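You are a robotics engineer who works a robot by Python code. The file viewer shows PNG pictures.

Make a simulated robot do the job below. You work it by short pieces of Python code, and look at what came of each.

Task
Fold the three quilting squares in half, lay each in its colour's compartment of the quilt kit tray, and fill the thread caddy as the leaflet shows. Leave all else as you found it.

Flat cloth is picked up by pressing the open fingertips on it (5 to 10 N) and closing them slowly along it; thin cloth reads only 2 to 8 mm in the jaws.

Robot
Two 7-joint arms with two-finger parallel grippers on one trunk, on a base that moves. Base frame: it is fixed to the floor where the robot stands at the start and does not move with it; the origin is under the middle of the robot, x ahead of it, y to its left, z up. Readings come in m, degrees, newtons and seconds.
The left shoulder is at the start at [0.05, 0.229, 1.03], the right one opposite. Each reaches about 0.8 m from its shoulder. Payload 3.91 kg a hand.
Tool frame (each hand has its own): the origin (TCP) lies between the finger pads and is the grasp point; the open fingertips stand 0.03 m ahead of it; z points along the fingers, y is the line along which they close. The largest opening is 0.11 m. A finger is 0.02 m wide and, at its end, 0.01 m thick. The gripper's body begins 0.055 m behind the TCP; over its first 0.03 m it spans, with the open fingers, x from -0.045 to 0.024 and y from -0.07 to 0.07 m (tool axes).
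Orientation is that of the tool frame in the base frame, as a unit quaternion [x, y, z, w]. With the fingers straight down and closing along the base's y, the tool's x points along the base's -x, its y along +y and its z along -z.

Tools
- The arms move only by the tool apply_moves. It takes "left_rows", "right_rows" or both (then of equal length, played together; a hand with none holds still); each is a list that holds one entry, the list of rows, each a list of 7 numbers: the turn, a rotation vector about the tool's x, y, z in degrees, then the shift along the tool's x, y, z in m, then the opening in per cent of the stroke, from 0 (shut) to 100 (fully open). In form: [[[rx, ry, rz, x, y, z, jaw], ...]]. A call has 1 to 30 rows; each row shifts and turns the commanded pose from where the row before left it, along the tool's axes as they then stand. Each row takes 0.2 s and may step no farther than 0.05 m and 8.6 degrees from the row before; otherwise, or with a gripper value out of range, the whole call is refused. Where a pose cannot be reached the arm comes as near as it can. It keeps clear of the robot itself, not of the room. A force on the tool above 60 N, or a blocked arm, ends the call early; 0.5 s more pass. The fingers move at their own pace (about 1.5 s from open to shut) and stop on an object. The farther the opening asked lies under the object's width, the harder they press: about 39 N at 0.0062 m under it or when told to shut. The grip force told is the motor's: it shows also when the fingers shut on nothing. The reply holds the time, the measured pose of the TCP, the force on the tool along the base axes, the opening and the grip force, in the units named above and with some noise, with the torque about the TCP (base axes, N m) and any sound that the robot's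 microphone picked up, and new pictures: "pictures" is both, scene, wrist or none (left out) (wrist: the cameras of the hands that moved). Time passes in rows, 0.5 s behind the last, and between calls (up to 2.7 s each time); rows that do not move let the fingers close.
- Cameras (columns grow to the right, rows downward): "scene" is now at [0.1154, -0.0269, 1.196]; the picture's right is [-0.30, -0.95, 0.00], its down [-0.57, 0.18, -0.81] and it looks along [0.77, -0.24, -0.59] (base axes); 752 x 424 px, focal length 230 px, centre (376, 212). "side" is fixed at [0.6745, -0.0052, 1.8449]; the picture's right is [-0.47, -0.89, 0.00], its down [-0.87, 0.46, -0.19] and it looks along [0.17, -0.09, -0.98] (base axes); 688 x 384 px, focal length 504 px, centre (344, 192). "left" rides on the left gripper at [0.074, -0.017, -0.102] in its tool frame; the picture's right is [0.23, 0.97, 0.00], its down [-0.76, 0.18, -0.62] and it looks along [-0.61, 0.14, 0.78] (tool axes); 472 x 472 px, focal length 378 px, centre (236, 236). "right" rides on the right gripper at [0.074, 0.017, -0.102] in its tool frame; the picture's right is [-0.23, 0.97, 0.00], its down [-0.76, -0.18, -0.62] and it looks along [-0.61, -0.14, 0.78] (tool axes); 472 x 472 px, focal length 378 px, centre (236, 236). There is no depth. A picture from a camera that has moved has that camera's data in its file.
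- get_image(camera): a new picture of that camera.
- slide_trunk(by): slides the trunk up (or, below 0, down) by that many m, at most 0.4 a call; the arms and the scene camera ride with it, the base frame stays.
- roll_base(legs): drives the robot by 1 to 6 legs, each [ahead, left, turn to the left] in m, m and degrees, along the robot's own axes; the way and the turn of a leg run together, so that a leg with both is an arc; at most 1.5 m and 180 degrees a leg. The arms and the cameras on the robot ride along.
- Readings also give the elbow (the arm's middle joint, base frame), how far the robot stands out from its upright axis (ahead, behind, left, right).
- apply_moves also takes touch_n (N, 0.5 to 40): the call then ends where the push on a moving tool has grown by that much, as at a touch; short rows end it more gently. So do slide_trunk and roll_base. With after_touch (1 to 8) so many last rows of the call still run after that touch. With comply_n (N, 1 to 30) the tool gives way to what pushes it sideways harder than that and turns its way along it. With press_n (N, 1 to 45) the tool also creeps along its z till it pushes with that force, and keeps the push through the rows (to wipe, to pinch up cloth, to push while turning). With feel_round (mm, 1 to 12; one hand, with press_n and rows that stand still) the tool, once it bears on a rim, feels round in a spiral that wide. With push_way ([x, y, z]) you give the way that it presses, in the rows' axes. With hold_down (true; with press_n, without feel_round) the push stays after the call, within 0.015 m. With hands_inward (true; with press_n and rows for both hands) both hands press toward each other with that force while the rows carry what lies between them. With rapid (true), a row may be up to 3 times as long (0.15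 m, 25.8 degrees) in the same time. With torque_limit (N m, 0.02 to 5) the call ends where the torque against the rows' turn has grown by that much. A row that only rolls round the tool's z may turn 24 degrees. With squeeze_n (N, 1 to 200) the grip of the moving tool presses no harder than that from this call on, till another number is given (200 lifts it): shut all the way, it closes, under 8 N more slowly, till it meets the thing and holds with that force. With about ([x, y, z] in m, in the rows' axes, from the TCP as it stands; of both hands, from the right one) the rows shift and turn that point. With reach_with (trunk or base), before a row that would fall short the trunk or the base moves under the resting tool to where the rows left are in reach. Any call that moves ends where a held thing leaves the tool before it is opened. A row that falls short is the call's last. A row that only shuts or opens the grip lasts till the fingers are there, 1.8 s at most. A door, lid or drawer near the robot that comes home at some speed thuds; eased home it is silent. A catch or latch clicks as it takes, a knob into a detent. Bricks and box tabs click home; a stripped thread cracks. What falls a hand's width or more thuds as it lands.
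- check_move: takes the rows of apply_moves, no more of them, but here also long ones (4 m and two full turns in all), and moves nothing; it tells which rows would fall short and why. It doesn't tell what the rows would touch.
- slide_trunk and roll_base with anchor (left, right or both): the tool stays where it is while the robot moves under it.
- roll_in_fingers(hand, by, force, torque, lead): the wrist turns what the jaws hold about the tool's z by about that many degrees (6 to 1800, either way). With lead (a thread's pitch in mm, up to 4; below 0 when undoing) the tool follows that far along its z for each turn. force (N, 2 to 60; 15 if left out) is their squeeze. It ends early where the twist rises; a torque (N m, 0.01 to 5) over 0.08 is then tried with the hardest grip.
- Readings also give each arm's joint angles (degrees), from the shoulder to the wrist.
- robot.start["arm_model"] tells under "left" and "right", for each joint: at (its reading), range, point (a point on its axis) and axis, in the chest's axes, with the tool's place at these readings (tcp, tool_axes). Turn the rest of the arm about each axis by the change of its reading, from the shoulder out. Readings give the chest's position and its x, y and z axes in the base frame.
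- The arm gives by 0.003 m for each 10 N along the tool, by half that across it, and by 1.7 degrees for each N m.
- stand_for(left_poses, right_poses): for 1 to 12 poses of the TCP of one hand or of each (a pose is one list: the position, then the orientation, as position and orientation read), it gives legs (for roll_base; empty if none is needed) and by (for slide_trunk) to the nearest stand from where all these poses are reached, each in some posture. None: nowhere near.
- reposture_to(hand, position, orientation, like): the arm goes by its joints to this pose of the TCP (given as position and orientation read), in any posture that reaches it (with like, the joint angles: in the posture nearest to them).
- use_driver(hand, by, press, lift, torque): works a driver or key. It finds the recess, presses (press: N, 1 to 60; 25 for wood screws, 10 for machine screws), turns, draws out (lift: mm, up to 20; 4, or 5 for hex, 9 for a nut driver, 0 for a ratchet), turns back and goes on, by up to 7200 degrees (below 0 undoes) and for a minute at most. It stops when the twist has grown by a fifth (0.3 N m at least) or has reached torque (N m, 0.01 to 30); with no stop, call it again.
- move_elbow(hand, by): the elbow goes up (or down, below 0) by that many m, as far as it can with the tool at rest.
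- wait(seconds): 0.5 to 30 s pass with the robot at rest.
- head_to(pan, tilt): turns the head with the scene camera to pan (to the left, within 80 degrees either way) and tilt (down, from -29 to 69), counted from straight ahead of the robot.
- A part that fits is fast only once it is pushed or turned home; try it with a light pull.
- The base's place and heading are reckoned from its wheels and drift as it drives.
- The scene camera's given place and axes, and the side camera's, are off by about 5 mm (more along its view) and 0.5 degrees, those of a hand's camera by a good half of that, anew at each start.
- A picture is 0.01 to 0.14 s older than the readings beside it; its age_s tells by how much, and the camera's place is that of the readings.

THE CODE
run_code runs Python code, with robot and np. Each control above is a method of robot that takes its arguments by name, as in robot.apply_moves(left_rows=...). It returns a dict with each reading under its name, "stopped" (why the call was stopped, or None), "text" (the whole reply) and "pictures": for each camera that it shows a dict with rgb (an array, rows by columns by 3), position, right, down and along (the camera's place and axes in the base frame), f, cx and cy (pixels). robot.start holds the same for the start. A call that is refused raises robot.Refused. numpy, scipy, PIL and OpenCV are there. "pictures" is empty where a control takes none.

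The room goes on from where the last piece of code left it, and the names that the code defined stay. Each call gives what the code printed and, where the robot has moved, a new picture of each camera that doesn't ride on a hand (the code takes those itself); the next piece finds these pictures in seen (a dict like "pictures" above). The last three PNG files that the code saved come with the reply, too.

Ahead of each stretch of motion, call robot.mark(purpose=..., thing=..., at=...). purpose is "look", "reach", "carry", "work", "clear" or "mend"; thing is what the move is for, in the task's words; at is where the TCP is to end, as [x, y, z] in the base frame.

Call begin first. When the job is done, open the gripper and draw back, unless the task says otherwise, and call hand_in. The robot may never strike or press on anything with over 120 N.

Request:
begin()

```text
The code runs in /workdir/runs/start0.
t: 0.0
left_position: [0.3464, 0.0642, 0.9921]
left_orientation: [0.0, 1.0, -0.001, 0.0]
left_ft_force: [0.0, -0.4, 0.7]
left_moment: [0.01, 0.01, 0.01]
left_finger_gap: 0.1098
left_grip_force: 0.0
left_joint angles: [92.1, 23.1, -62.5, 112.7, 103.7, -115.2, 93.1]
left_elbow: [0.343, 0.3346, 1.0502]
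right_position: [0.3476, -0.2296, 0.9491]
right_orientation: [0.0, 1.0, 0.001, 0.0]
right_ft_force: [-0.5, 0.1, -0.4]
right_moment: [0.01, 0.0, 0.03]
right_finger_gap: 0.1101
right_grip_force: 0.1
right_joint angles: [79.7, 55.9, -54.6, 125.1, 101.3, -115.2, 69.9]
right_elbow: [0.2351, -0.4786, 1.0094]
trunk travel left (down, up): [-0.25, 0.253]
robot x, y, heading: [-0.0014, -0.0005, -0.2]
stands out: [0.405, 0.295, 0.4, 0.546]
chest position: [-0.0006, -0.0003, 1.0294]
chest axes: [[1.0, 0.0, 0.0], [0.0, 1.0, 0.0], [0.0, 0.0, 1.0]]
head pan, tilt: [-17.3, 36.3]
at 0 s; pictures: scene, side
```

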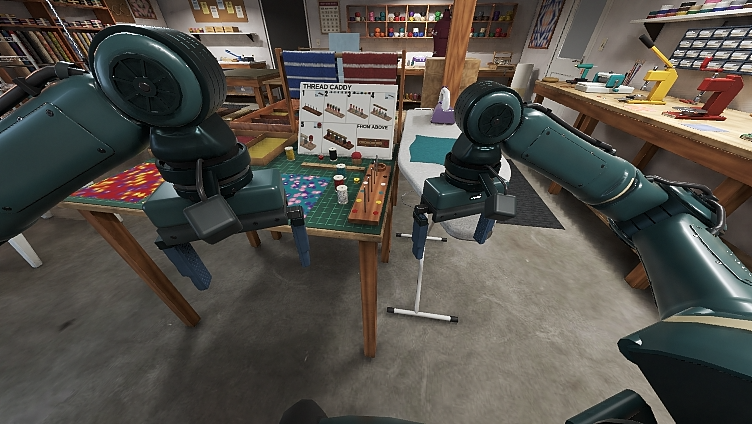

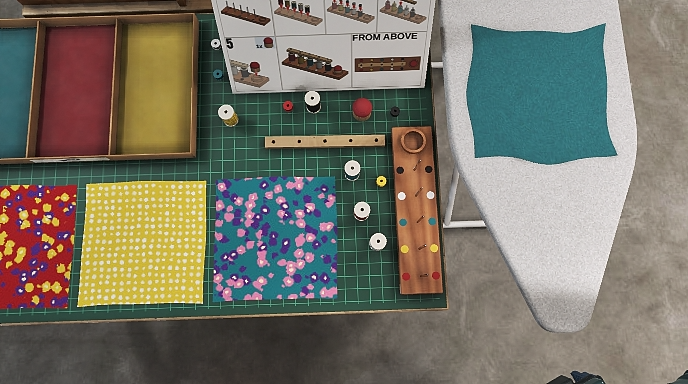

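```python
from PIL import Image
import cv2
s=robot.start
print(s.keys())
print(s['arm_model'])
for k,p in s['pictures'].items():
    print(k,{a:(b if a!='rgb' else b.shape) for a,b in p.items()})
def save(rgb,name,box=None,z=1):
    im=Image.fromarray(rgb)
    if box: im=im.crop(box)
    im=im.resize((int(im.width*z),int(im.height*z)),Image.LANCZOS); im.save(name)
save(s['pictures']['scene']['rgb'],'a.png',(270,70,430,240),6)
save(s['pictures']['side']['rgb'],'b.png',(190,0,470,310),4)
save(s['pictures']['side']['rgb'],'c.png',None,2)
```

```text
dict_keys(['stopped', 'text', 't', 'left_position', 'left_orientation', 'left_ft_force', 'left_moment', 'left_finger_gap', 'left_grip_force', 'left_joint angles', 'left_elbow', 'right_position', 'right_orientation', 'right_ft_force', 'right_moment', 'right_finger_gap', 'right_grip_force', 'right_joint angles', 'right_elbow', 'trunk travel left (down, up)', 'robot x, y, heading', 'stands out', 'chest position', 'chest axes', 'head pan, tilt', 'pictures', 'arm_model'])
{'left': {'at': [92.09, 23.15, -62.46, 112.67, 103.71, -115.17, 93.1], 'range': [[-66.0, 170.0], [-23.0, 147.0], [-147.0, 147.0], [2.0, 144.0], [-164.0, 164.0], [-115.0, 115.0], [-172.0, 172.0]], 'point': [[0.05, 0.1646, 0.0], [0.05, 0.229, 0.0], [0.1355, 0.2656, 0.0031], [0.3415, 0.3346, 0.0199], [0.3564, 0.2488, 0.065], [0.3465, 0.0644, 0.1517], [0.3465, 0.0644, 0.0967]], 'axis': [[0.0, -1.0, 0.0], [-0.0364, 0.0, 0.9993], [-0.9189, -0.3931, -0.0335], [0.214, -0.4251, -0.8795], [0.0482, 0.9038, -0.4252], [-0.9986, 0.0535, 0.0006], [0.0006, -0.0001, 1.0]], 'slides': [False, False, False, False, False, False, False], 'tcp': [0.3464, 0.0644, -0.0383], 'tool_axes': [[-1.0, -0.0006, 0.0006], [-0.0006, 1.0, 0.0001], [-0.0006, 0.0001, -1.0]]}, 'right': {'at': [79.74, 55.95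, -54.6, 125.13, 101.29, -115.16, 69.91], 'range': [[-66.0, 170.0], [-23.0, 147.0], [-147.0, 147.0], [2.0, 144.0], [-164.0, 164.0], [-115.0, 115.0], [-172.0, 172.0]], 'point': [[0.05, -0.1646, 0.0], [0.05, -0.229, 0.0], [0.1012, -0.3061, -0.0093], [0.2362, -0.4767, -0.0219], [0.2839, -0.4034, 0.0224], [0.3473, -0.23, 0.1092], [0.3473, -0.23, 0.0542]], 'axis': [[0.0, -1.0, 0.0], [-0.1781, 0.0, -0.984], [0.551, -0.8285, -0.0997], [-0.3271, -0.3244, 0.8876], [0.3108, 0.8501, 0.4252], [0.9392, -0.3434, 0.0001], [0.0001, -0.0001, -1.0]], 'slides': [False, False, False, False, False, False, False], 'tcp': [0.3473, -0.23, -0.0808], 'tool_axes': [[-1.0, -0.0002, -0.0001], [-0.0002, 1.0, -0.0001], [0.0001, -0.0001, -1.0]]}}
scene {'position': array([ 0.1154, -0.0269,  1.196 ]), 'right': array([-0.2977, -0.9546,  0.    ]), 'down': array([-0.5658,  0.1764, -0.8055]), 'along': array([ 0.7689, -0.2398, -0.5926]), 'f': 230.3, 'cx': 376.0, 'cy': 212.0, 'age_s': 0.114, 'rgb': (424, 752, 3)}
right {'position': array([ 0.2748, -0.2135,  1.0514]), 'right': array([0.2263, 0.9741, 0.0013]), 'down': array([ 0.7619, -0.1778,  0.6228]), 'along': array([ 0.6069, -0.1399, -0.7824]), 'f': 378.5, 'cx': 236.0, 'cy': 236.0, 'age_s': 0.108, 'rgb': (472, 472, 3)}
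left {'position': array([0.2723, 0.0483, 1.0946]), 'right': array([-2.285e-01,  9.735e-01,  5.000e-04]), 'down': array([0.7616, 0.1783, 0.623 ]), 'along': array([ 0.6064,  0.1426, -0.7822]), 'f': 378.5, 'cx': 236.0, 'cy': 236.0, 'age_s': 0.098, 'rgb': (472, 472, 3)}
side {'position': array([ 0.6745, -0.0052,  1.8449]), 'right': array([-0.4657, -0.885 ,  0.    ]), 'down': array([-0.8686,  0.457 , -0.1916]), 'along': array([ 0.1696, -0.0892, -0.9815]), 'f': 503.7, 'cx': 344.0, 'cy': 192.0, 'age_s': 0.107, 'rgb': (384, 688, 3)}
at 0 s; pictures: a.png, b.png, c.png
```

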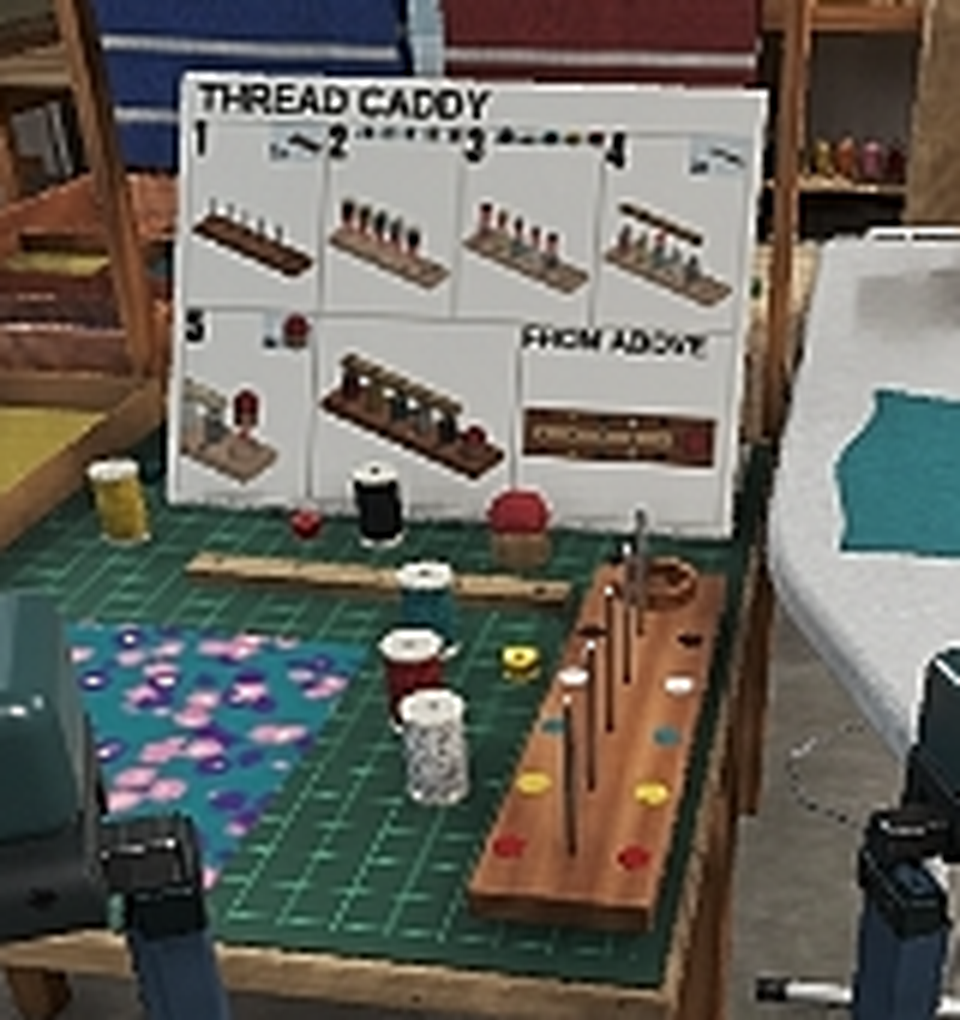

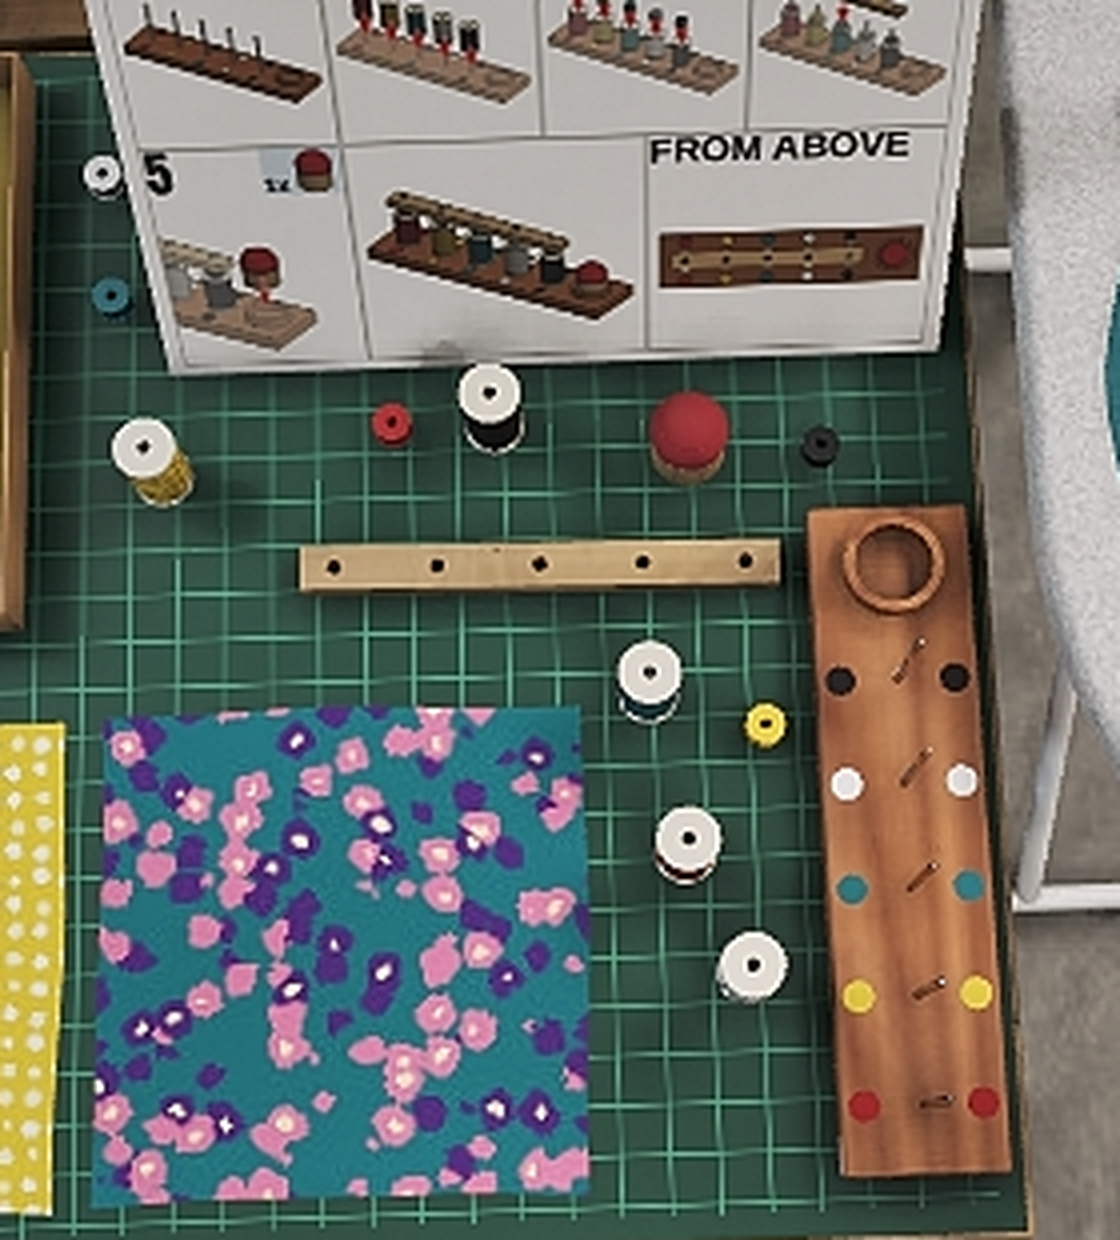

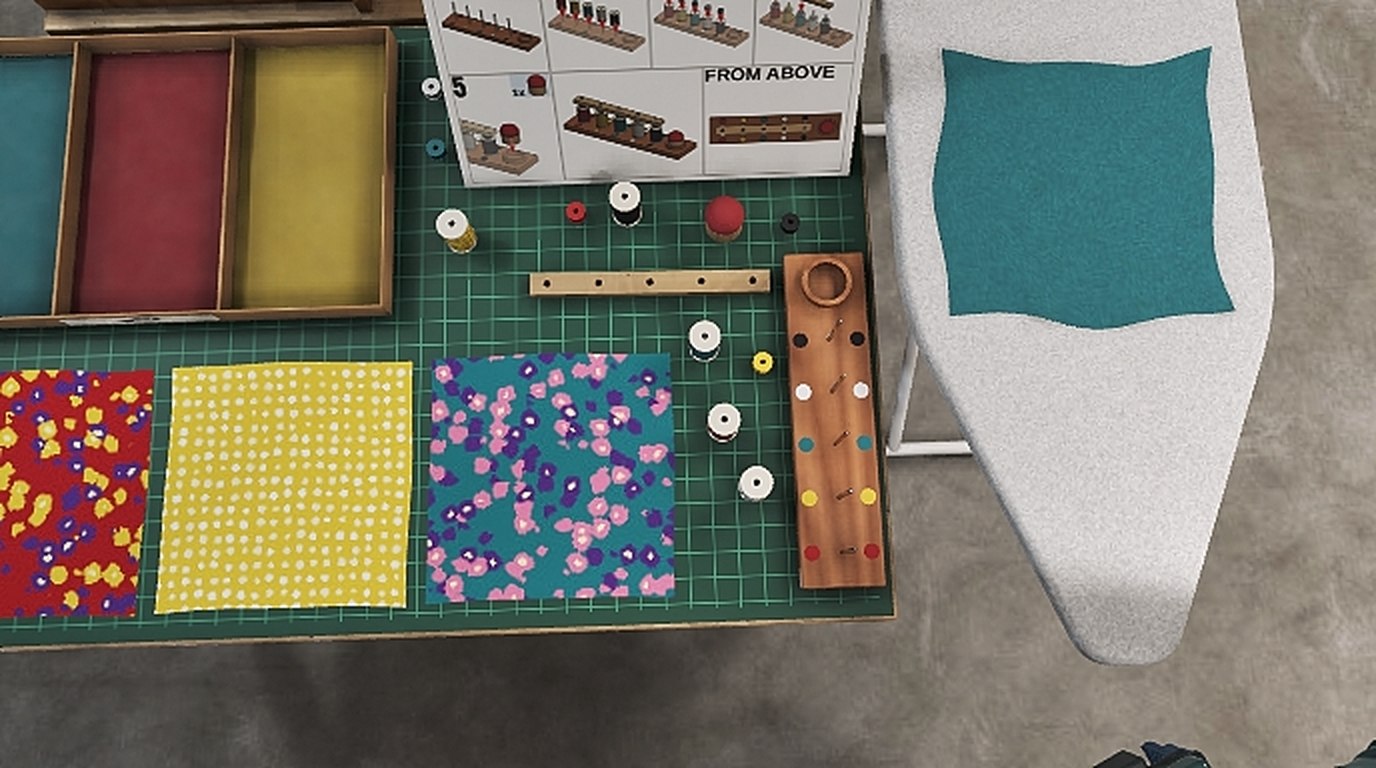

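```python
P0=s['pictures']
save(P0['left']['rgb'],'a.png',None,2)
save(P0['right']['rgb'],'b.png',None,2)
save(P0['scene']['rgb'],'c.png',None,2)
def ray(p,u,v):
    d=p['along']+p['right']*(u-p['cx'])/p['f']+p['down']*(v-p['cy'])/p['f']
    return np.array(p['position']),d/np.linalg.norm(d)
def onz(p,u,v,z):
    o,d=ray(p,u,v); return o+d*(z-o[2])/d[2]
def proj(p,X):
    d=np.array(X)-p['position']; w=d@p['along']
    return np.array([p['cx']+p['f']*(d@p['right'])/w,p['cy']+p['f']*(d@p['down'])/w])
def tri(obs):
    A=np.zeros((3,3));b=np.zeros(3)
    for p,u,v in obs:
        o,d=ray(p,u,v);M=np.eye(3)-np.outer(d,d);A+=M;b+=M@o
    X=np.linalg.solve(A,b)
    return X,[np.round(proj(p,X)-[u,v],1) for p,u,v in obs]
np.set_printoptions(precision=4,suppress=True)
sc,sd=P0['scene'],P0['side']
for n,a,b in [('red dot L',(509,847),(864,1106)),('red dot R',(634,857),(983,1102)),('black R',(690,640),(955,678)),('tealcorner',(370,648),(580,707)),('tablecorner',(665,990),(1028,1231)),('white sp',(436,706),(753,965)),('yel sp',(113,468),(143,447))]:
    print(n,tri([(sc,270+a[0]/6,70+a[1]/6),(sd,190+b[0]/4,b[1]/4)]))
```

```text
red dot L (array([ 0.6404, -0.1284,  0.8082]), [array([ 0.4, -0.1]), array([-0.5,  0.2])])
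red dot R (array([ 0.6142, -0.1826,  0.809 ]), [array([ 0.4, -0.1]), array([-0.5,  0.2])])
black R (array([ 0.8133, -0.2795,  0.8083]), [array([ 0.3, -0.1]), array([-0.5,  0.1])])
tealcorner (array([ 0.8953, -0.0984,  0.79  ]), [array([ 0.3, -0.1]), array([-0.5,  0.2])])
tablecorner (array([ 0.5453, -0.175 ,  0.7862]), [array([ 0.2, -0.1]), array([-0.3,  0.1])])
white sp (array([ 0.7277, -0.1109,  0.8395]), [array([-0.2,  0. ]), array([ 0.2, -0.1])])
yel sp (array([1.115 , 0.043 , 0.8412]), [array([-0., -0.]), array([ 0., -0.])])
at 0 s; pictures: a.png, b.png, c.png
```

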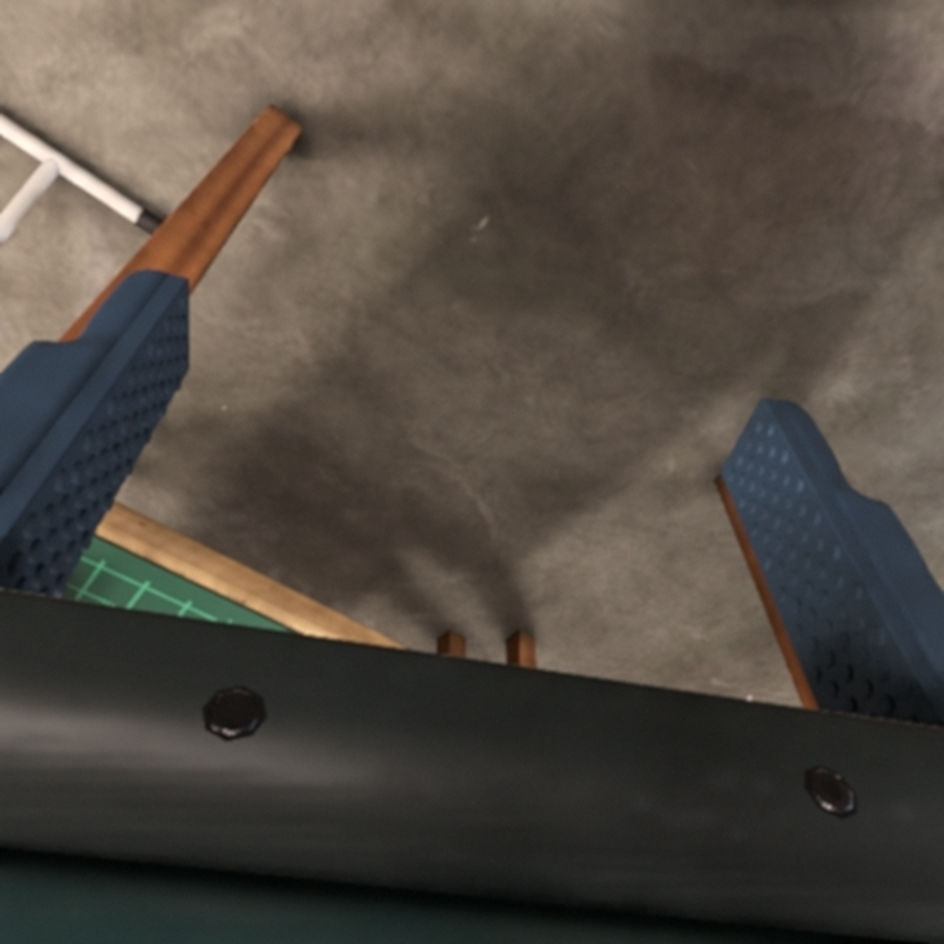

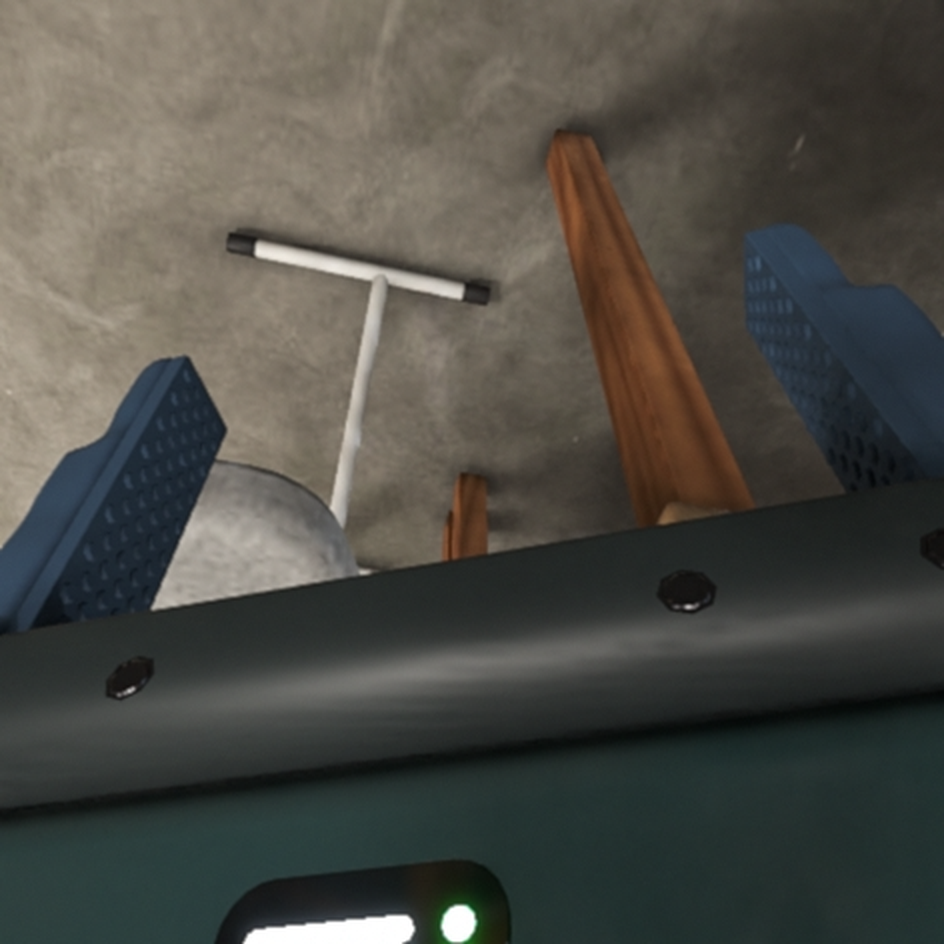

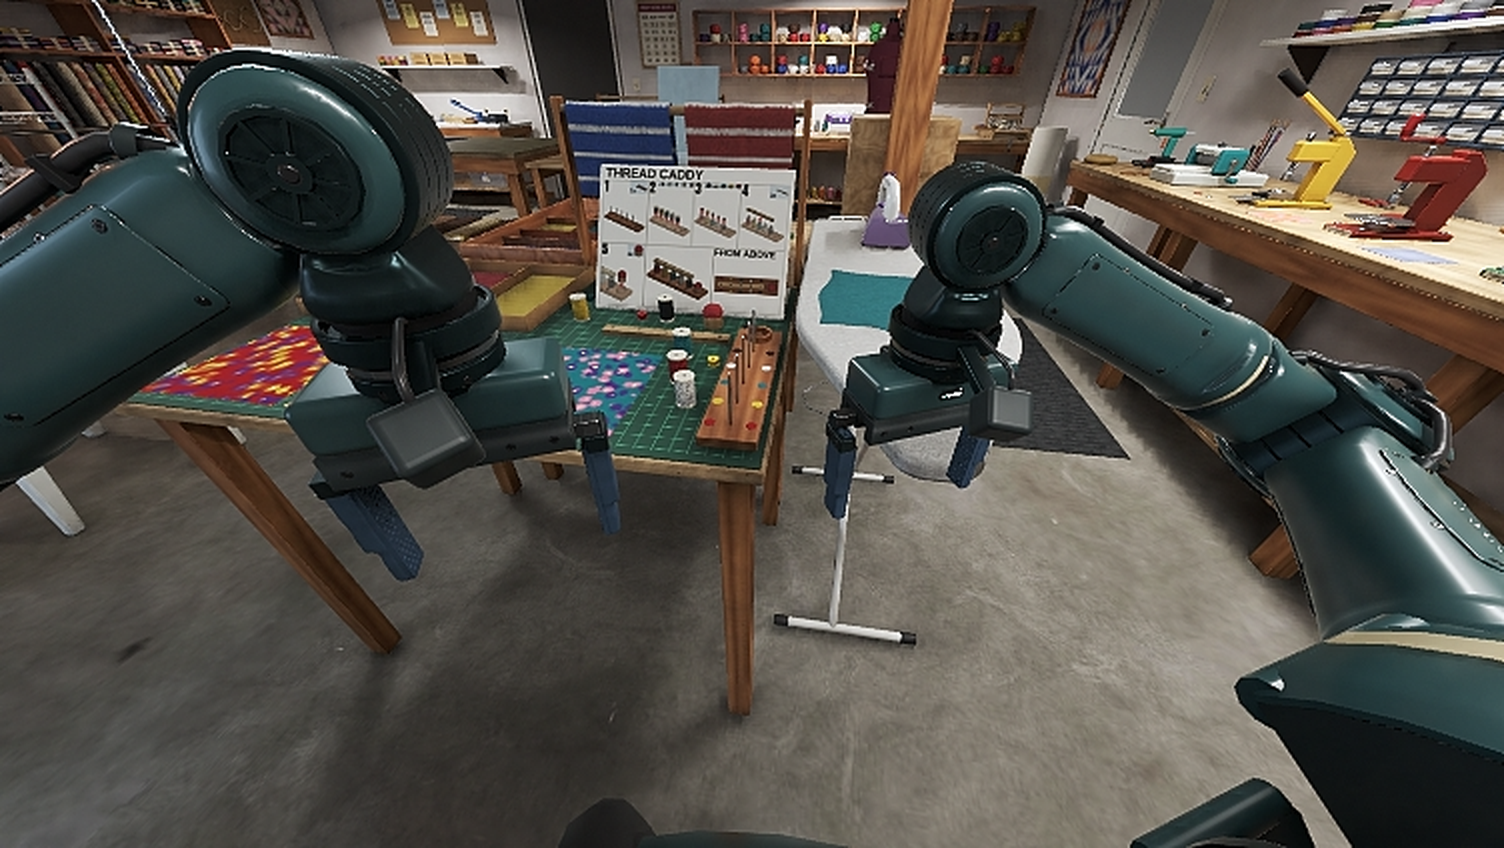

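```python
a=onz(sd,0,648/2,0.79); b=onz(sd,893/2,615/2,0.79); print(a,b,np.degrees(np.arctan2(*(a-b)[[1,0]]))-90)
def avg(cam,n=6):
    ps=[robot.get_image(camera=cam)['pictures'][cam] for i in range(n)]
    p=dict(ps[-1]); p['rgb']=np.mean([q['rgb'].astype(float) for q in ps],0).round().astype(np.uint8); return p
sd=avg('side',8); sc=avg('scene',8)
TH=np.radians(np.degrees(np.arctan2(*(a-b)[[1,0]]))-90)
O=np.array([b[0],b[1],0]); 
RT=np.array([[np.cos(TH),-np.sin(TH),0],[np.sin(TH),np.cos(TH),0],[0,0,1]])
def T2B(X): return O+RT@np.array(X,float)
def B2T(X): return RT.T@(np.array(X,float)-O)
def ortho(p,z,xr,yr,res,name=None,grid=0.05):
    xs=np.arange(xr[1],xr[0],-res); ys=np.arange(yr[1],yr[0],-res)
    X,Y=np.meshgrid(xs,ys,indexing='ij')
    W=np.stack([X,Y,np.full_like(X,z)],-1)@RT.T+O-p['position']
    w=W@p['along']; u=p['cx']+p['f']*(W@p['right'])/w; v=p['cy']+p['f']*(W@p['down'])/w
    u[w<=0]=-10
    im=cv2.remap(p['rgb'],(u-0.5).astype(np.float32),(v-0.5).astype(np.float32),cv2.INTER_CUBIC)
    if name:
        g=im.copy()
        for x in np.arange(np.ceil(xr[0]/grid)*grid,xr[1],grid):
            r=int(round((xr[1]-x)/res)); cv2.line(g,(0,r),(12,r),(255,255,0),1); cv2.putText(g,'%.2f'%x,(14,r+4),0,0.4,(255,255,0),1)
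            for y in np.arange(np.ceil(yr[0]/grid)*grid,yr[1],grid):
                c=int(round((yr[1]-y)/res)); cv2.drawMarker(g,(c,r),(255,0,255),0,6,1)
        for y in np.arange(np.ceil(yr[0]/grid)*grid,yr[1],grid):
            c=int(round((yr[1]-y)/res)); cv2.line(g,(c,0),(c,12),(255,255,0),1); cv2.putText(g,'%.2f'%y,(c-14,24),0,0.4,(255,255,0),1)
        Image.fromarray(g).save(name)
    return im
ortho(sd,0.79,(-0.1,0.8),(-0.3,1.1),0.001,'a.png')
ortho(sc,0.79,(-0.1,0.8),(-0.3,1.1),0.001,'b.png')
save(sc['rgb'],'c.png',(290,75,410,165),10)
print(B2T([0,0,0]))
```

```text
[0.9404 0.644  0.79  ] [ 0.5466 -0.1744  0.79  ] -25.693002875909286
[-0.5682 -0.0798  0.    ]
at 0 s; pictures: a.png, b.png, c.png
```

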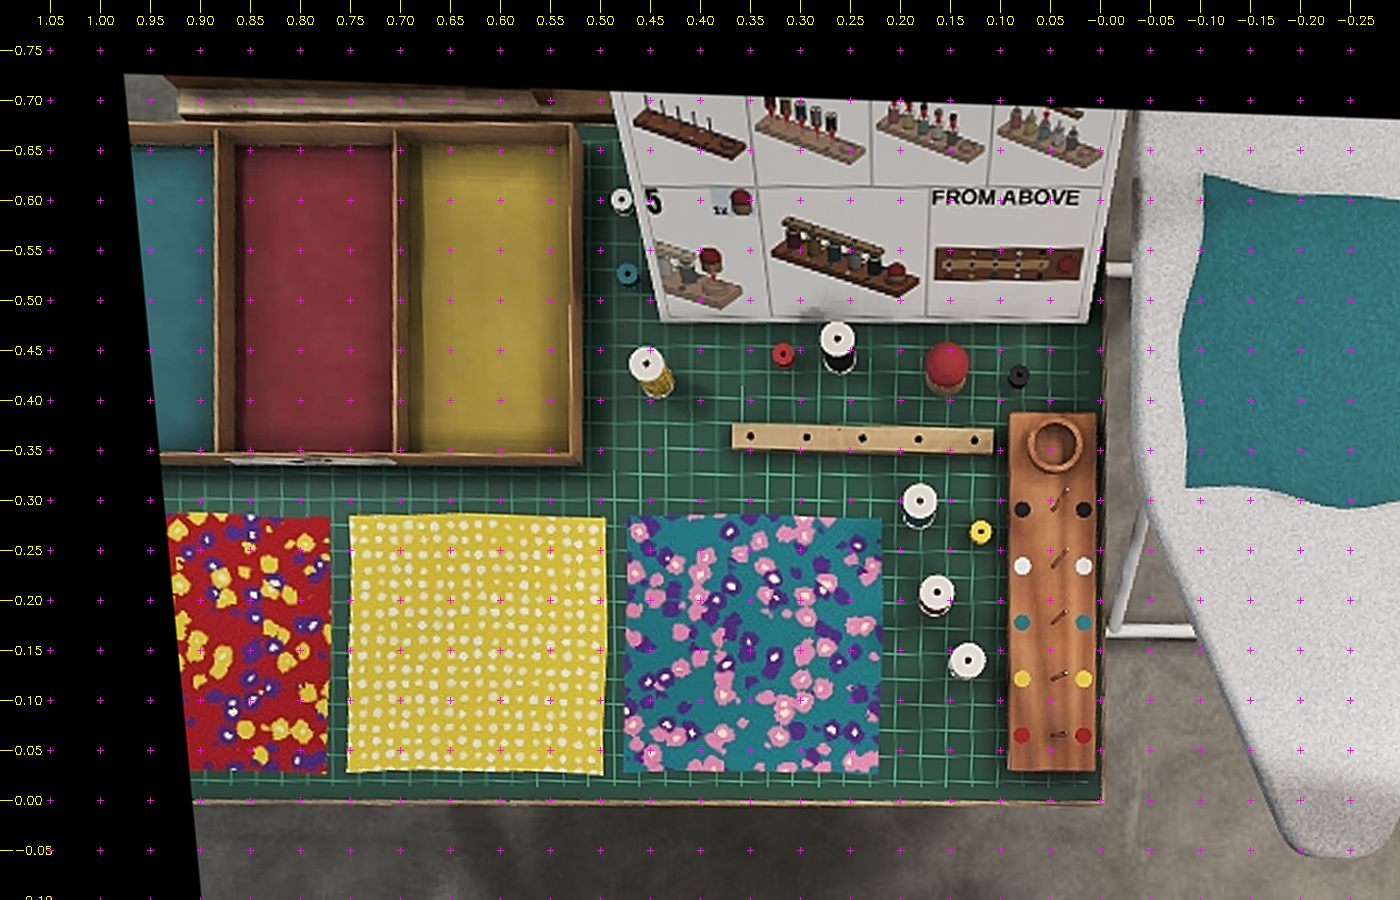

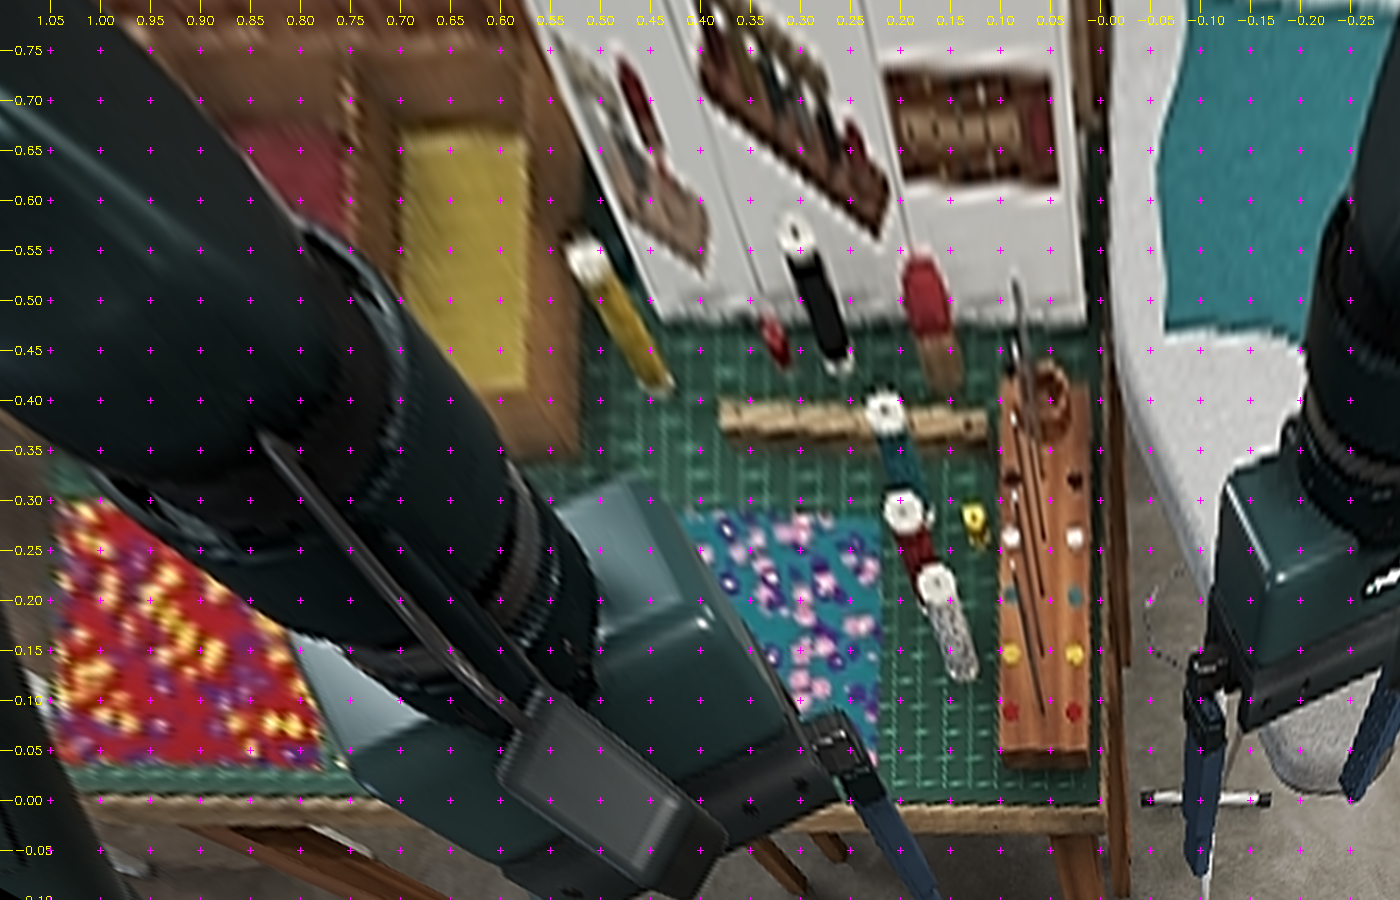

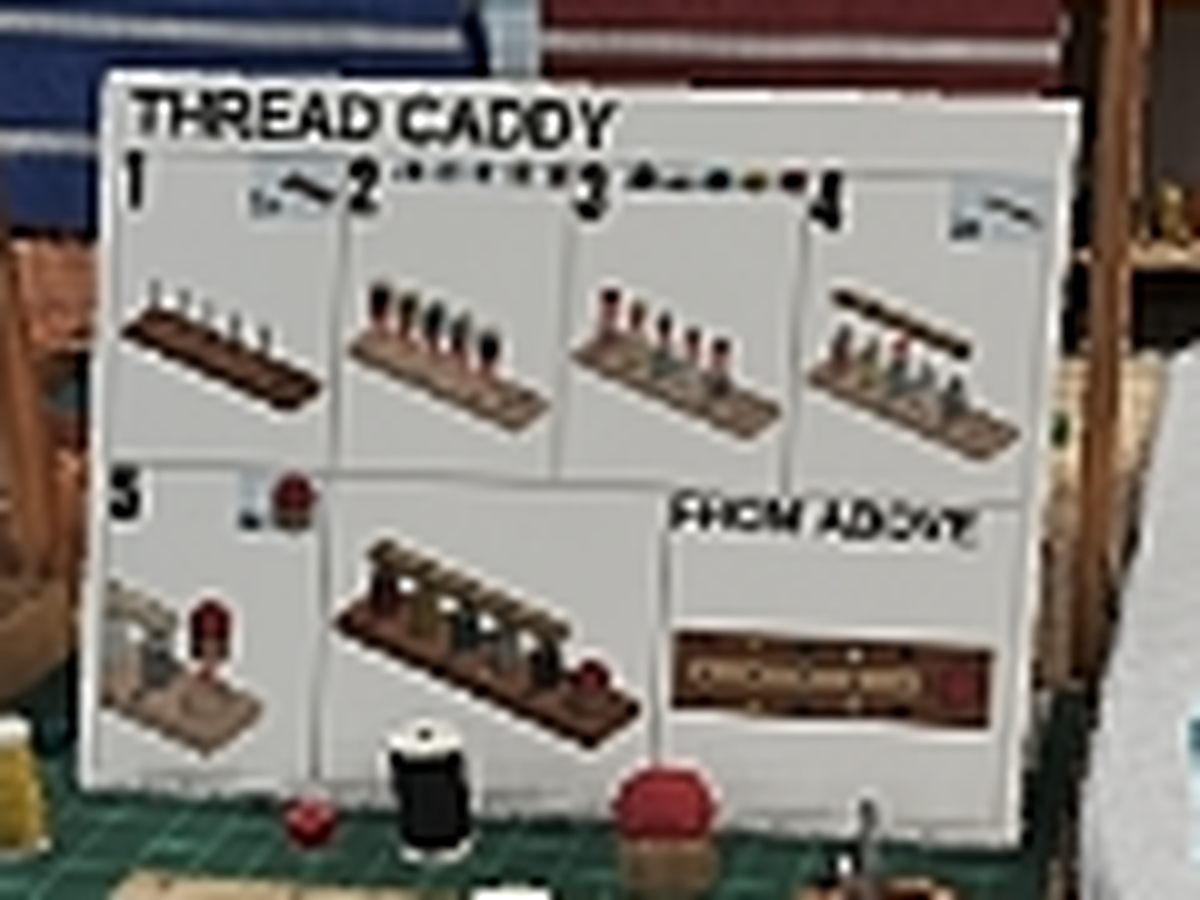

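```python
from scipy.spatial.transform import Rotation as Rot, Slerp
from scipy.optimize import least_squares
AM=s['arm_model']
def fk(hand,q,full=False):
    m=AM[hand]; R=np.eye(3); t=np.zeros(3); pts=[]
    for i in range(7):
        ax=np.array(m['axis'][i]); ax/=np.linalg.norm(ax); pt=np.array(m['point'][i])
        pts.append(R@pt+t)
        Ri=Rot.from_rotvec(ax*np.radians(q[i]-m['at'][i])).as_matrix()
        t=t+R@(pt-Ri@pt); R=R@Ri
    p=R@np.array(m['tcp'])+t; Rt=R@np.array(m['tool_axes']).T
    return (p,Rt,pts) if full else (p,Rt)
for h in ['left','right']:
    print(h,fk(h,[0,0,0,0,0,0,0],True))
    print(fk(h,[90,0,0,2,0,0,0]))
RD=np.diag([-1.,1,-1])
def Rz(d): return Rot.from_euler('z',d,degrees=True).as_matrix()
def Ry(d): return Rot.from_euler('y',d,degrees=True).as_matrix()
def Rx(d): return Rot.from_euler('x',d,degrees=True).as_matrix()
def poseT(X,R): return list(map(float,T2B(X)))+list(map(float,Rot.from_matrix(RT@R).as_quat()))
def show_stand(r):
    print(r['text'])
    if r.get('legs') is not None:
        x,y,h=s['robot x, y, heading']; 
        for a,l,t in r['legs']:
            hh=np.radians(h+t/2); k=np.sinc(np.radians(t)/2/np.pi)
            x+=k*(a*np.cos(hh)-l*np.sin(hh)); y+=k*(a*np.sin(hh)+l*np.cos(hh)); h+=t
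        print('  ->T',B2T([x,y,0]),h-np.degrees(TH))
for xx in [0.3,0.4,0.5,0.6]:
    show_stand(robot.stand_for(left_poses=[poseT([xx,0.6,0.83],RD)]))
show_stand(robot.stand_for(left_poses=[poseT([0.56,0.6,0.83],RD)],right_poses=[poseT([0.40,0.6,0.83],RD)]))
```

```text
left (array([ 0.0498,  0.2291, -0.8   ]), array([[-1.    ,  0.    , -0.0001],
       [ 0.    ,  1.    ,  0.0001],
       [ 0.0001,  0.0001, -1.    ]]), [array([0.05  , 0.1646, 0.    ]), array([0.05 , 0.229, 0.   ]), array([ 0.05  ,  0.229 , -0.0931]), array([ 0.07 ,  0.229, -0.31 ]), array([ 0.0499,  0.2291, -0.406 ]), array([ 0.0499,  0.229 , -0.61  ]), array([ 0.0499,  0.229 , -0.665 ])])
(array([0.8504, 0.2291, 0.0169]), array([[ 0.0348, -0.0001,  0.9994],
       [ 0.    ,  1.    ,  0.0001],
       [-0.9994,  0.    ,  0.0348]]))
right (array([ 0.0501, -0.2289, -0.8   ]), array([[-1.    , -0.0002, -0.    ],
       [-0.0002,  1.    ,  0.0001],
       [ 0.    ,  0.0001, -1.    ]]), [array([ 0.05  , -0.1646,  0.    ]), array([ 0.05 , -0.229,  0.   ]), array([ 0.05  , -0.2291, -0.093 ]), array([ 0.0701, -0.229 , -0.31  ]), array([ 0.0501, -0.229 , -0.406 ]), array([ 0.0502, -0.2289, -0.61  ]), array([ 0.0502, -0.2289, -0.665 ])])
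(array([ 0.8504, -0.2289,  0.0172]), array([[ 0.0349, -0.0001,  0.9994],
       [-0.0001,  1.    ,  0.0001],
       [-0.9994, -0.0002,  0.0349]]))
legs: [[0.525, 0.225, 0.0], [0.0, 0.0, -15.0]]
by: 0.0
  ->T [-0.1922  0.3482  0.    ] 10.493002875909287
legs: [[0.6, 0.3, 0.0], [0.0, 0.0, -30.0]]
by: 0.0
  ->T [-0.1568  0.4482  0.    ] -4.506997124090713
legs: [[0.6, 0.45, 0.0], [0.0, 0.0, -90.0]]
by: 0.0
  ->T [-0.2213  0.5836  0.    ] -64.50699712409072
legs: None
by: None
legs: None
by: None
at 0 s; pictures: scene, side
```

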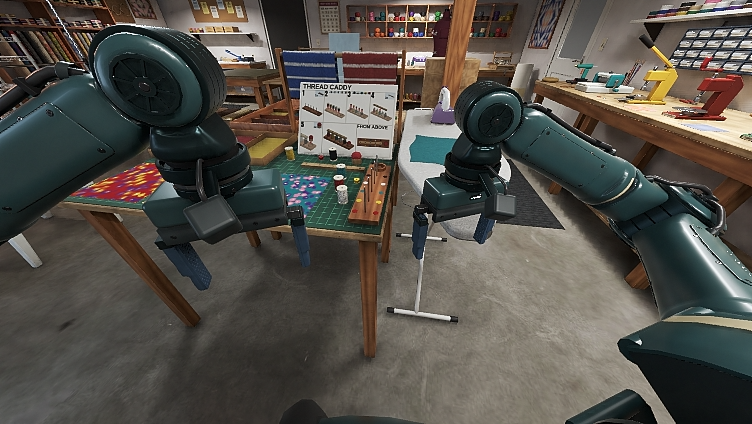

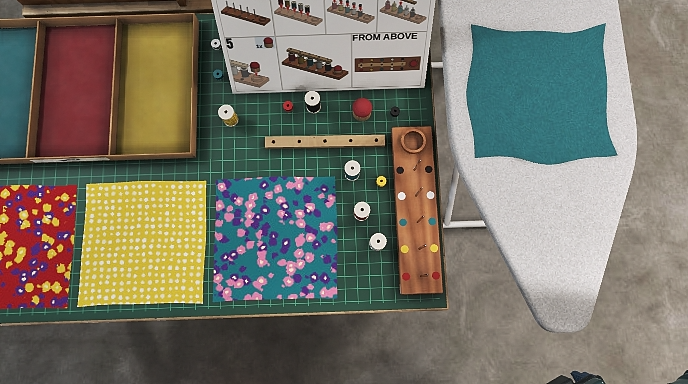

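```python
def stand_T(r):
    if r.get('legs') is None: return None
    x,y,h=s['robot x, y, heading']
    for a,l,t in r['legs']:
        hh=np.radians(h+t/2)
        x+=(a*np.cos(hh)-l*np.sin(hh)); y+=(a*np.sin(hh)+l*np.cos(hh)); h+=t
    return np.round(B2T([x,y,0])[:2],3),round(h-np.degrees(TH),1),r['by']
import time
t0=time.time()
for yy in [0.05,0.3,0.6,0.78,0.95]:
  for xx in [0.42,0.48,0.54]:
    print(xx,yy,'L',stand_T(robot.stand_for(left_poses=[poseT([xx,yy,0.83],RD)])),'R',stand_T(robot.stand_for(right_poses=[poseT([xx,yy,0.83],RD)])))
print(time.time()-t0)
```

```text
0.42 0.05 L (array([-0.269, -0.187]), np.float64(-64.5), 0.0) R (array([-0.192,  0.348]), np.float64(25.5), 0.0)
0.48 0.05 L (array([ 0.46, -0.67]), np.float64(25.5), 0.0) R (array([-0.192,  0.348]), np.float64(25.5), 0.0)
0.54 0.05 L (array([ 0.527, -0.638]), np.float64(25.5), 0.0) R (array([ 0.595, -0.606]), np.float64(115.5), 0.0)
0.42 0.3 L (array([-0.295,  0.216]), np.float64(-64.5), 0.0) R (array([-0.192,  0.348]), np.float64(25.5), 0.0)
0.48 0.3 L (array([-0.26 ,  0.316]), np.float64(-64.5), 0.0) R (array([-0.224,  0.416]), np.float64(55.5), 0.0)
0.54 0.3 L (array([-0.224,  0.416]), np.float64(-64.5), 0.0) R (array([-0.192,  0.348]), np.float64(85.5), -0.1)
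0.42 0.6 L (array([-0.224,  0.416]), np.float64(-34.5), 0.0) R (array([-0.221,  0.584]), np.float64(40.5), 0.0)
0.48 0.6 L (array([-0.224,  0.416]), np.float64(-64.5), 0.0) R (array([-0.221,  0.584]), np.float64(55.5), 0.0)
0.54 0.6 L (array([-0.221,  0.584]), np.float64(-64.5), 0.0) R (array([-0.189,  0.516]), np.float64(85.5), -0.1)
0.42 0.78 L (array([-0.221,  0.584]), np.float64(-34.5), 0.0) R (array([-0.218,  0.751]), np.float64(40.5), 0.0)
0.48 0.78 L (array([-0.221,  0.584]), np.float64(-64.5), 0.0) R (array([-0.218,  0.751]), np.float64(55.5), 0.0)
0.54 0.78 L (array([-0.218,  0.751]), np.float64(-64.5), 0.0) R (array([-0.186,  0.684]), np.float64(85.5), -0.1)
0.42 0.95 L (array([-0.154,  0.616]), np.float64(-4.5), 0.0) R (array([-0.218,  0.751]), np.float64(55.5), 0.0)
0.48 0.95 L (array([-0.218,  0.751]), np.float64(-64.5), 0.0) R (array([-0.218,  0.751]), np.float64(85.5), 0.0)
0.54 0.95 L (array([-0.218,  0.751]), np.float64(-64.5), 0.0) R (array([-0.006,  1.351]), np.float64(25.5), 0.0)
20.08364748954773
at 0 s; pictures: scene, side
```

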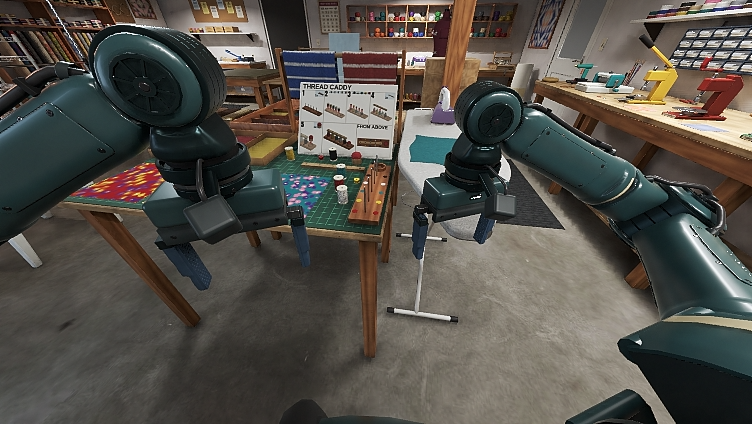

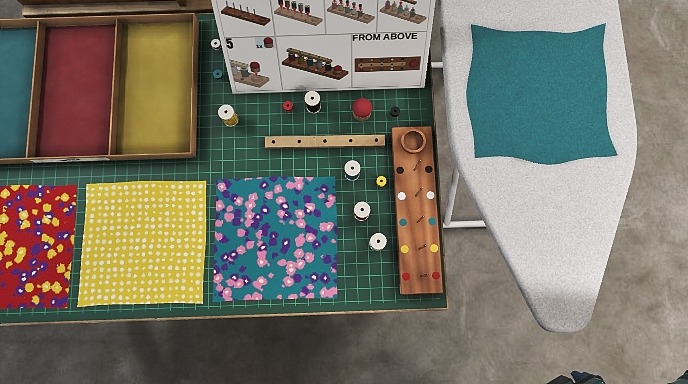

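```python
LAST=dict(s)
def cur(hand):
    return np.array(LAST[hand+'_position'],float),Rot.from_quat(LAST[hand+'_orientation']).as_matrix()
def rows_from(p,R,poses):
    rows=[]
    for q,Q,j in poses:
        rv=Rot.from_matrix(R.T@Q).as_rotvec(degrees=True); sh=R.T@(np.array(q)-p)
        rows.append([*map(float,rv),*map(float,sh),float(j)]); p=np.array(q,float);R=Q
    return rows
def virt(stand,X,R):
    xb,yb,h,zc=stand
    x0,y0,h0=LAST['robot x, y, heading']
    Rr=Rz(h0)@Rz(-h)
    p=Rr@(np.array(X)-[xb,yb,0])+[x0,y0,LAST['chest position'][2]-zc]
    return p,Rr@R
def tool(pitch=0,roll=0,yaw=0):
    # pitch>0: fingers point to +x ; roll>0: fingers point to +y
    return Rz(yaw)@Rx(roll)@Ry(-pitch)@RD
def vcheck(stand,L=None,Rr=None):
    kw={}
    for h,W in (('left',L),('right',Rr)):
        if W: kw[h+'_rows']=[rows_from(*cur(h),[(*virt(stand,X,R),50) for X,R in W])]
    return robot.check_move(**kw)
def seq(ys,yc,dirn,pl,pr,rl,rr,xn=0.392,xf=0.572):
    y0=yc-dirn*0.065; y1=yc+dirn*0.065
    L=[([0.245,ys,0.93],tool()),([0.245,ys,0.82],tool()),([0.245,ys,1.0],tool()),([xf,y0,1.0],tool(pl,rl)),([xf,y0,0.93],tool(pl,rl)),([xf,yc,0.90],tool(pl,rl)),([xf,y1,0.835],tool(pl,rl))]
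    R=[([0.065,ys,0.93],tool()),([0.065,ys,0.82],tool()),([0.065,ys,1.0],tool()),([xn,y0,1.0],tool(pr,rr)),([xn,y0,0.93],tool(pr,rr)),([xn,yc,0.90],tool(pr,rr)),([xn,y1,0.835],tool(pr,rr))]
    return L,R
r=vcheck((-0.16,0.62,-20,1.13),*seq(0.62,0.61,1,25,25,-10,10)); print(r)
```

```text
{'stopped': None, 'text': "right hand would fall short: row 1, 2, 3 (row 1: the arm would meet the robot's body; short by 0.084 m and 4.0 degrees; another posture of the arm reaches the last pose; with reach_with the robot looks for a place from which the rows are in reach)", 'right hand would fall short': "row 1, 2, 3 (row 1: the arm would meet the robot's body; short by 0.084 m and 4.0 degrees; another posture of the arm reaches the last pose; with reach_with the robot looks for a place from which the rows are in reach)", 'pictures': {}}
at 0 s; pictures: scene, side
```

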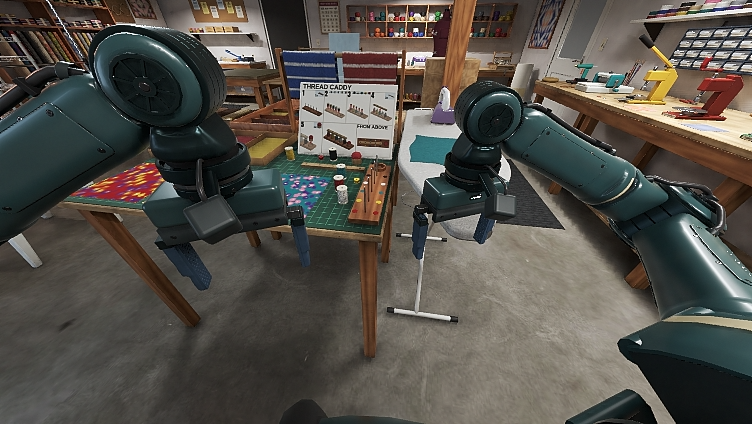

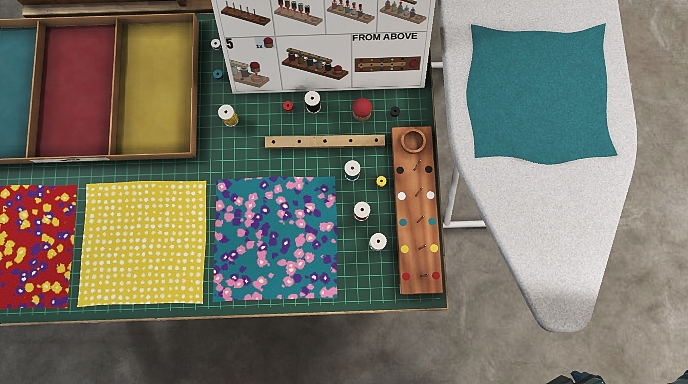

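```python
def short(r): return r['text'][:230]
def pick(ys,xn=0.065,xf=0.245):
    return ([([xf,ys,z],tool()) for z in (0.92,0.82,0.98)],[([xn,ys,z],tool()) for z in (0.92,0.82,0.98)])
for xb in (-0.22,-0.26,-0.30):
  for h in (0,-20):
    for zc in (1.03,1.13):
        print(xb,h,zc,short(vcheck((xb,0.62,h,zc),*pick(0.62))))
for d in (0.08,0.11,0.13,0.15,0.16,0.17):
    print(d,short(vcheck((-0.3,0.62,-20,1.13),*pick(0.62,0.245-d))))
```

```text
-0.22 0 1.03 every row is in reach
-0.22 0 1.13 every row is in reach
-0.22 -20 1.03 every row is in reach
-0.22 -20 1.13 every row is in reach
-0.26 0 1.03 every row is in reach
-0.26 0 1.13 every row is in reach
-0.26 -20 1.03 every row is in reach
-0.26 -20 1.13 every row is in reach
-0.3 0 1.03 every row is in reach
-0.3 0 1.13 every row is in reach
-0.3 -20 1.03 every row is in reach
-0.3 -20 1.13 every row is in reach
0.08 left hand would fall short: row 3 (row 3: the arm would meet the other arm; short by 0.129 m and 0.0 degrees; another posture of the arm reaches the last pose; with reach_with the robot looks for a place from which the rows are in
0.11 right hand would fall short: row 1 (row 1: the arm would meet the other arm; short by 0.059 m and 3.0 degrees; the last pose is in reach with the trunk moved by 0.1 m; with reach_with the robot looks for a place from which the row
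0.13 every row is in reach
0.15 every row is in reach
0.16 every row is in reach
0.17 every row is in reach
at 0 s; pictures: scene, side
```

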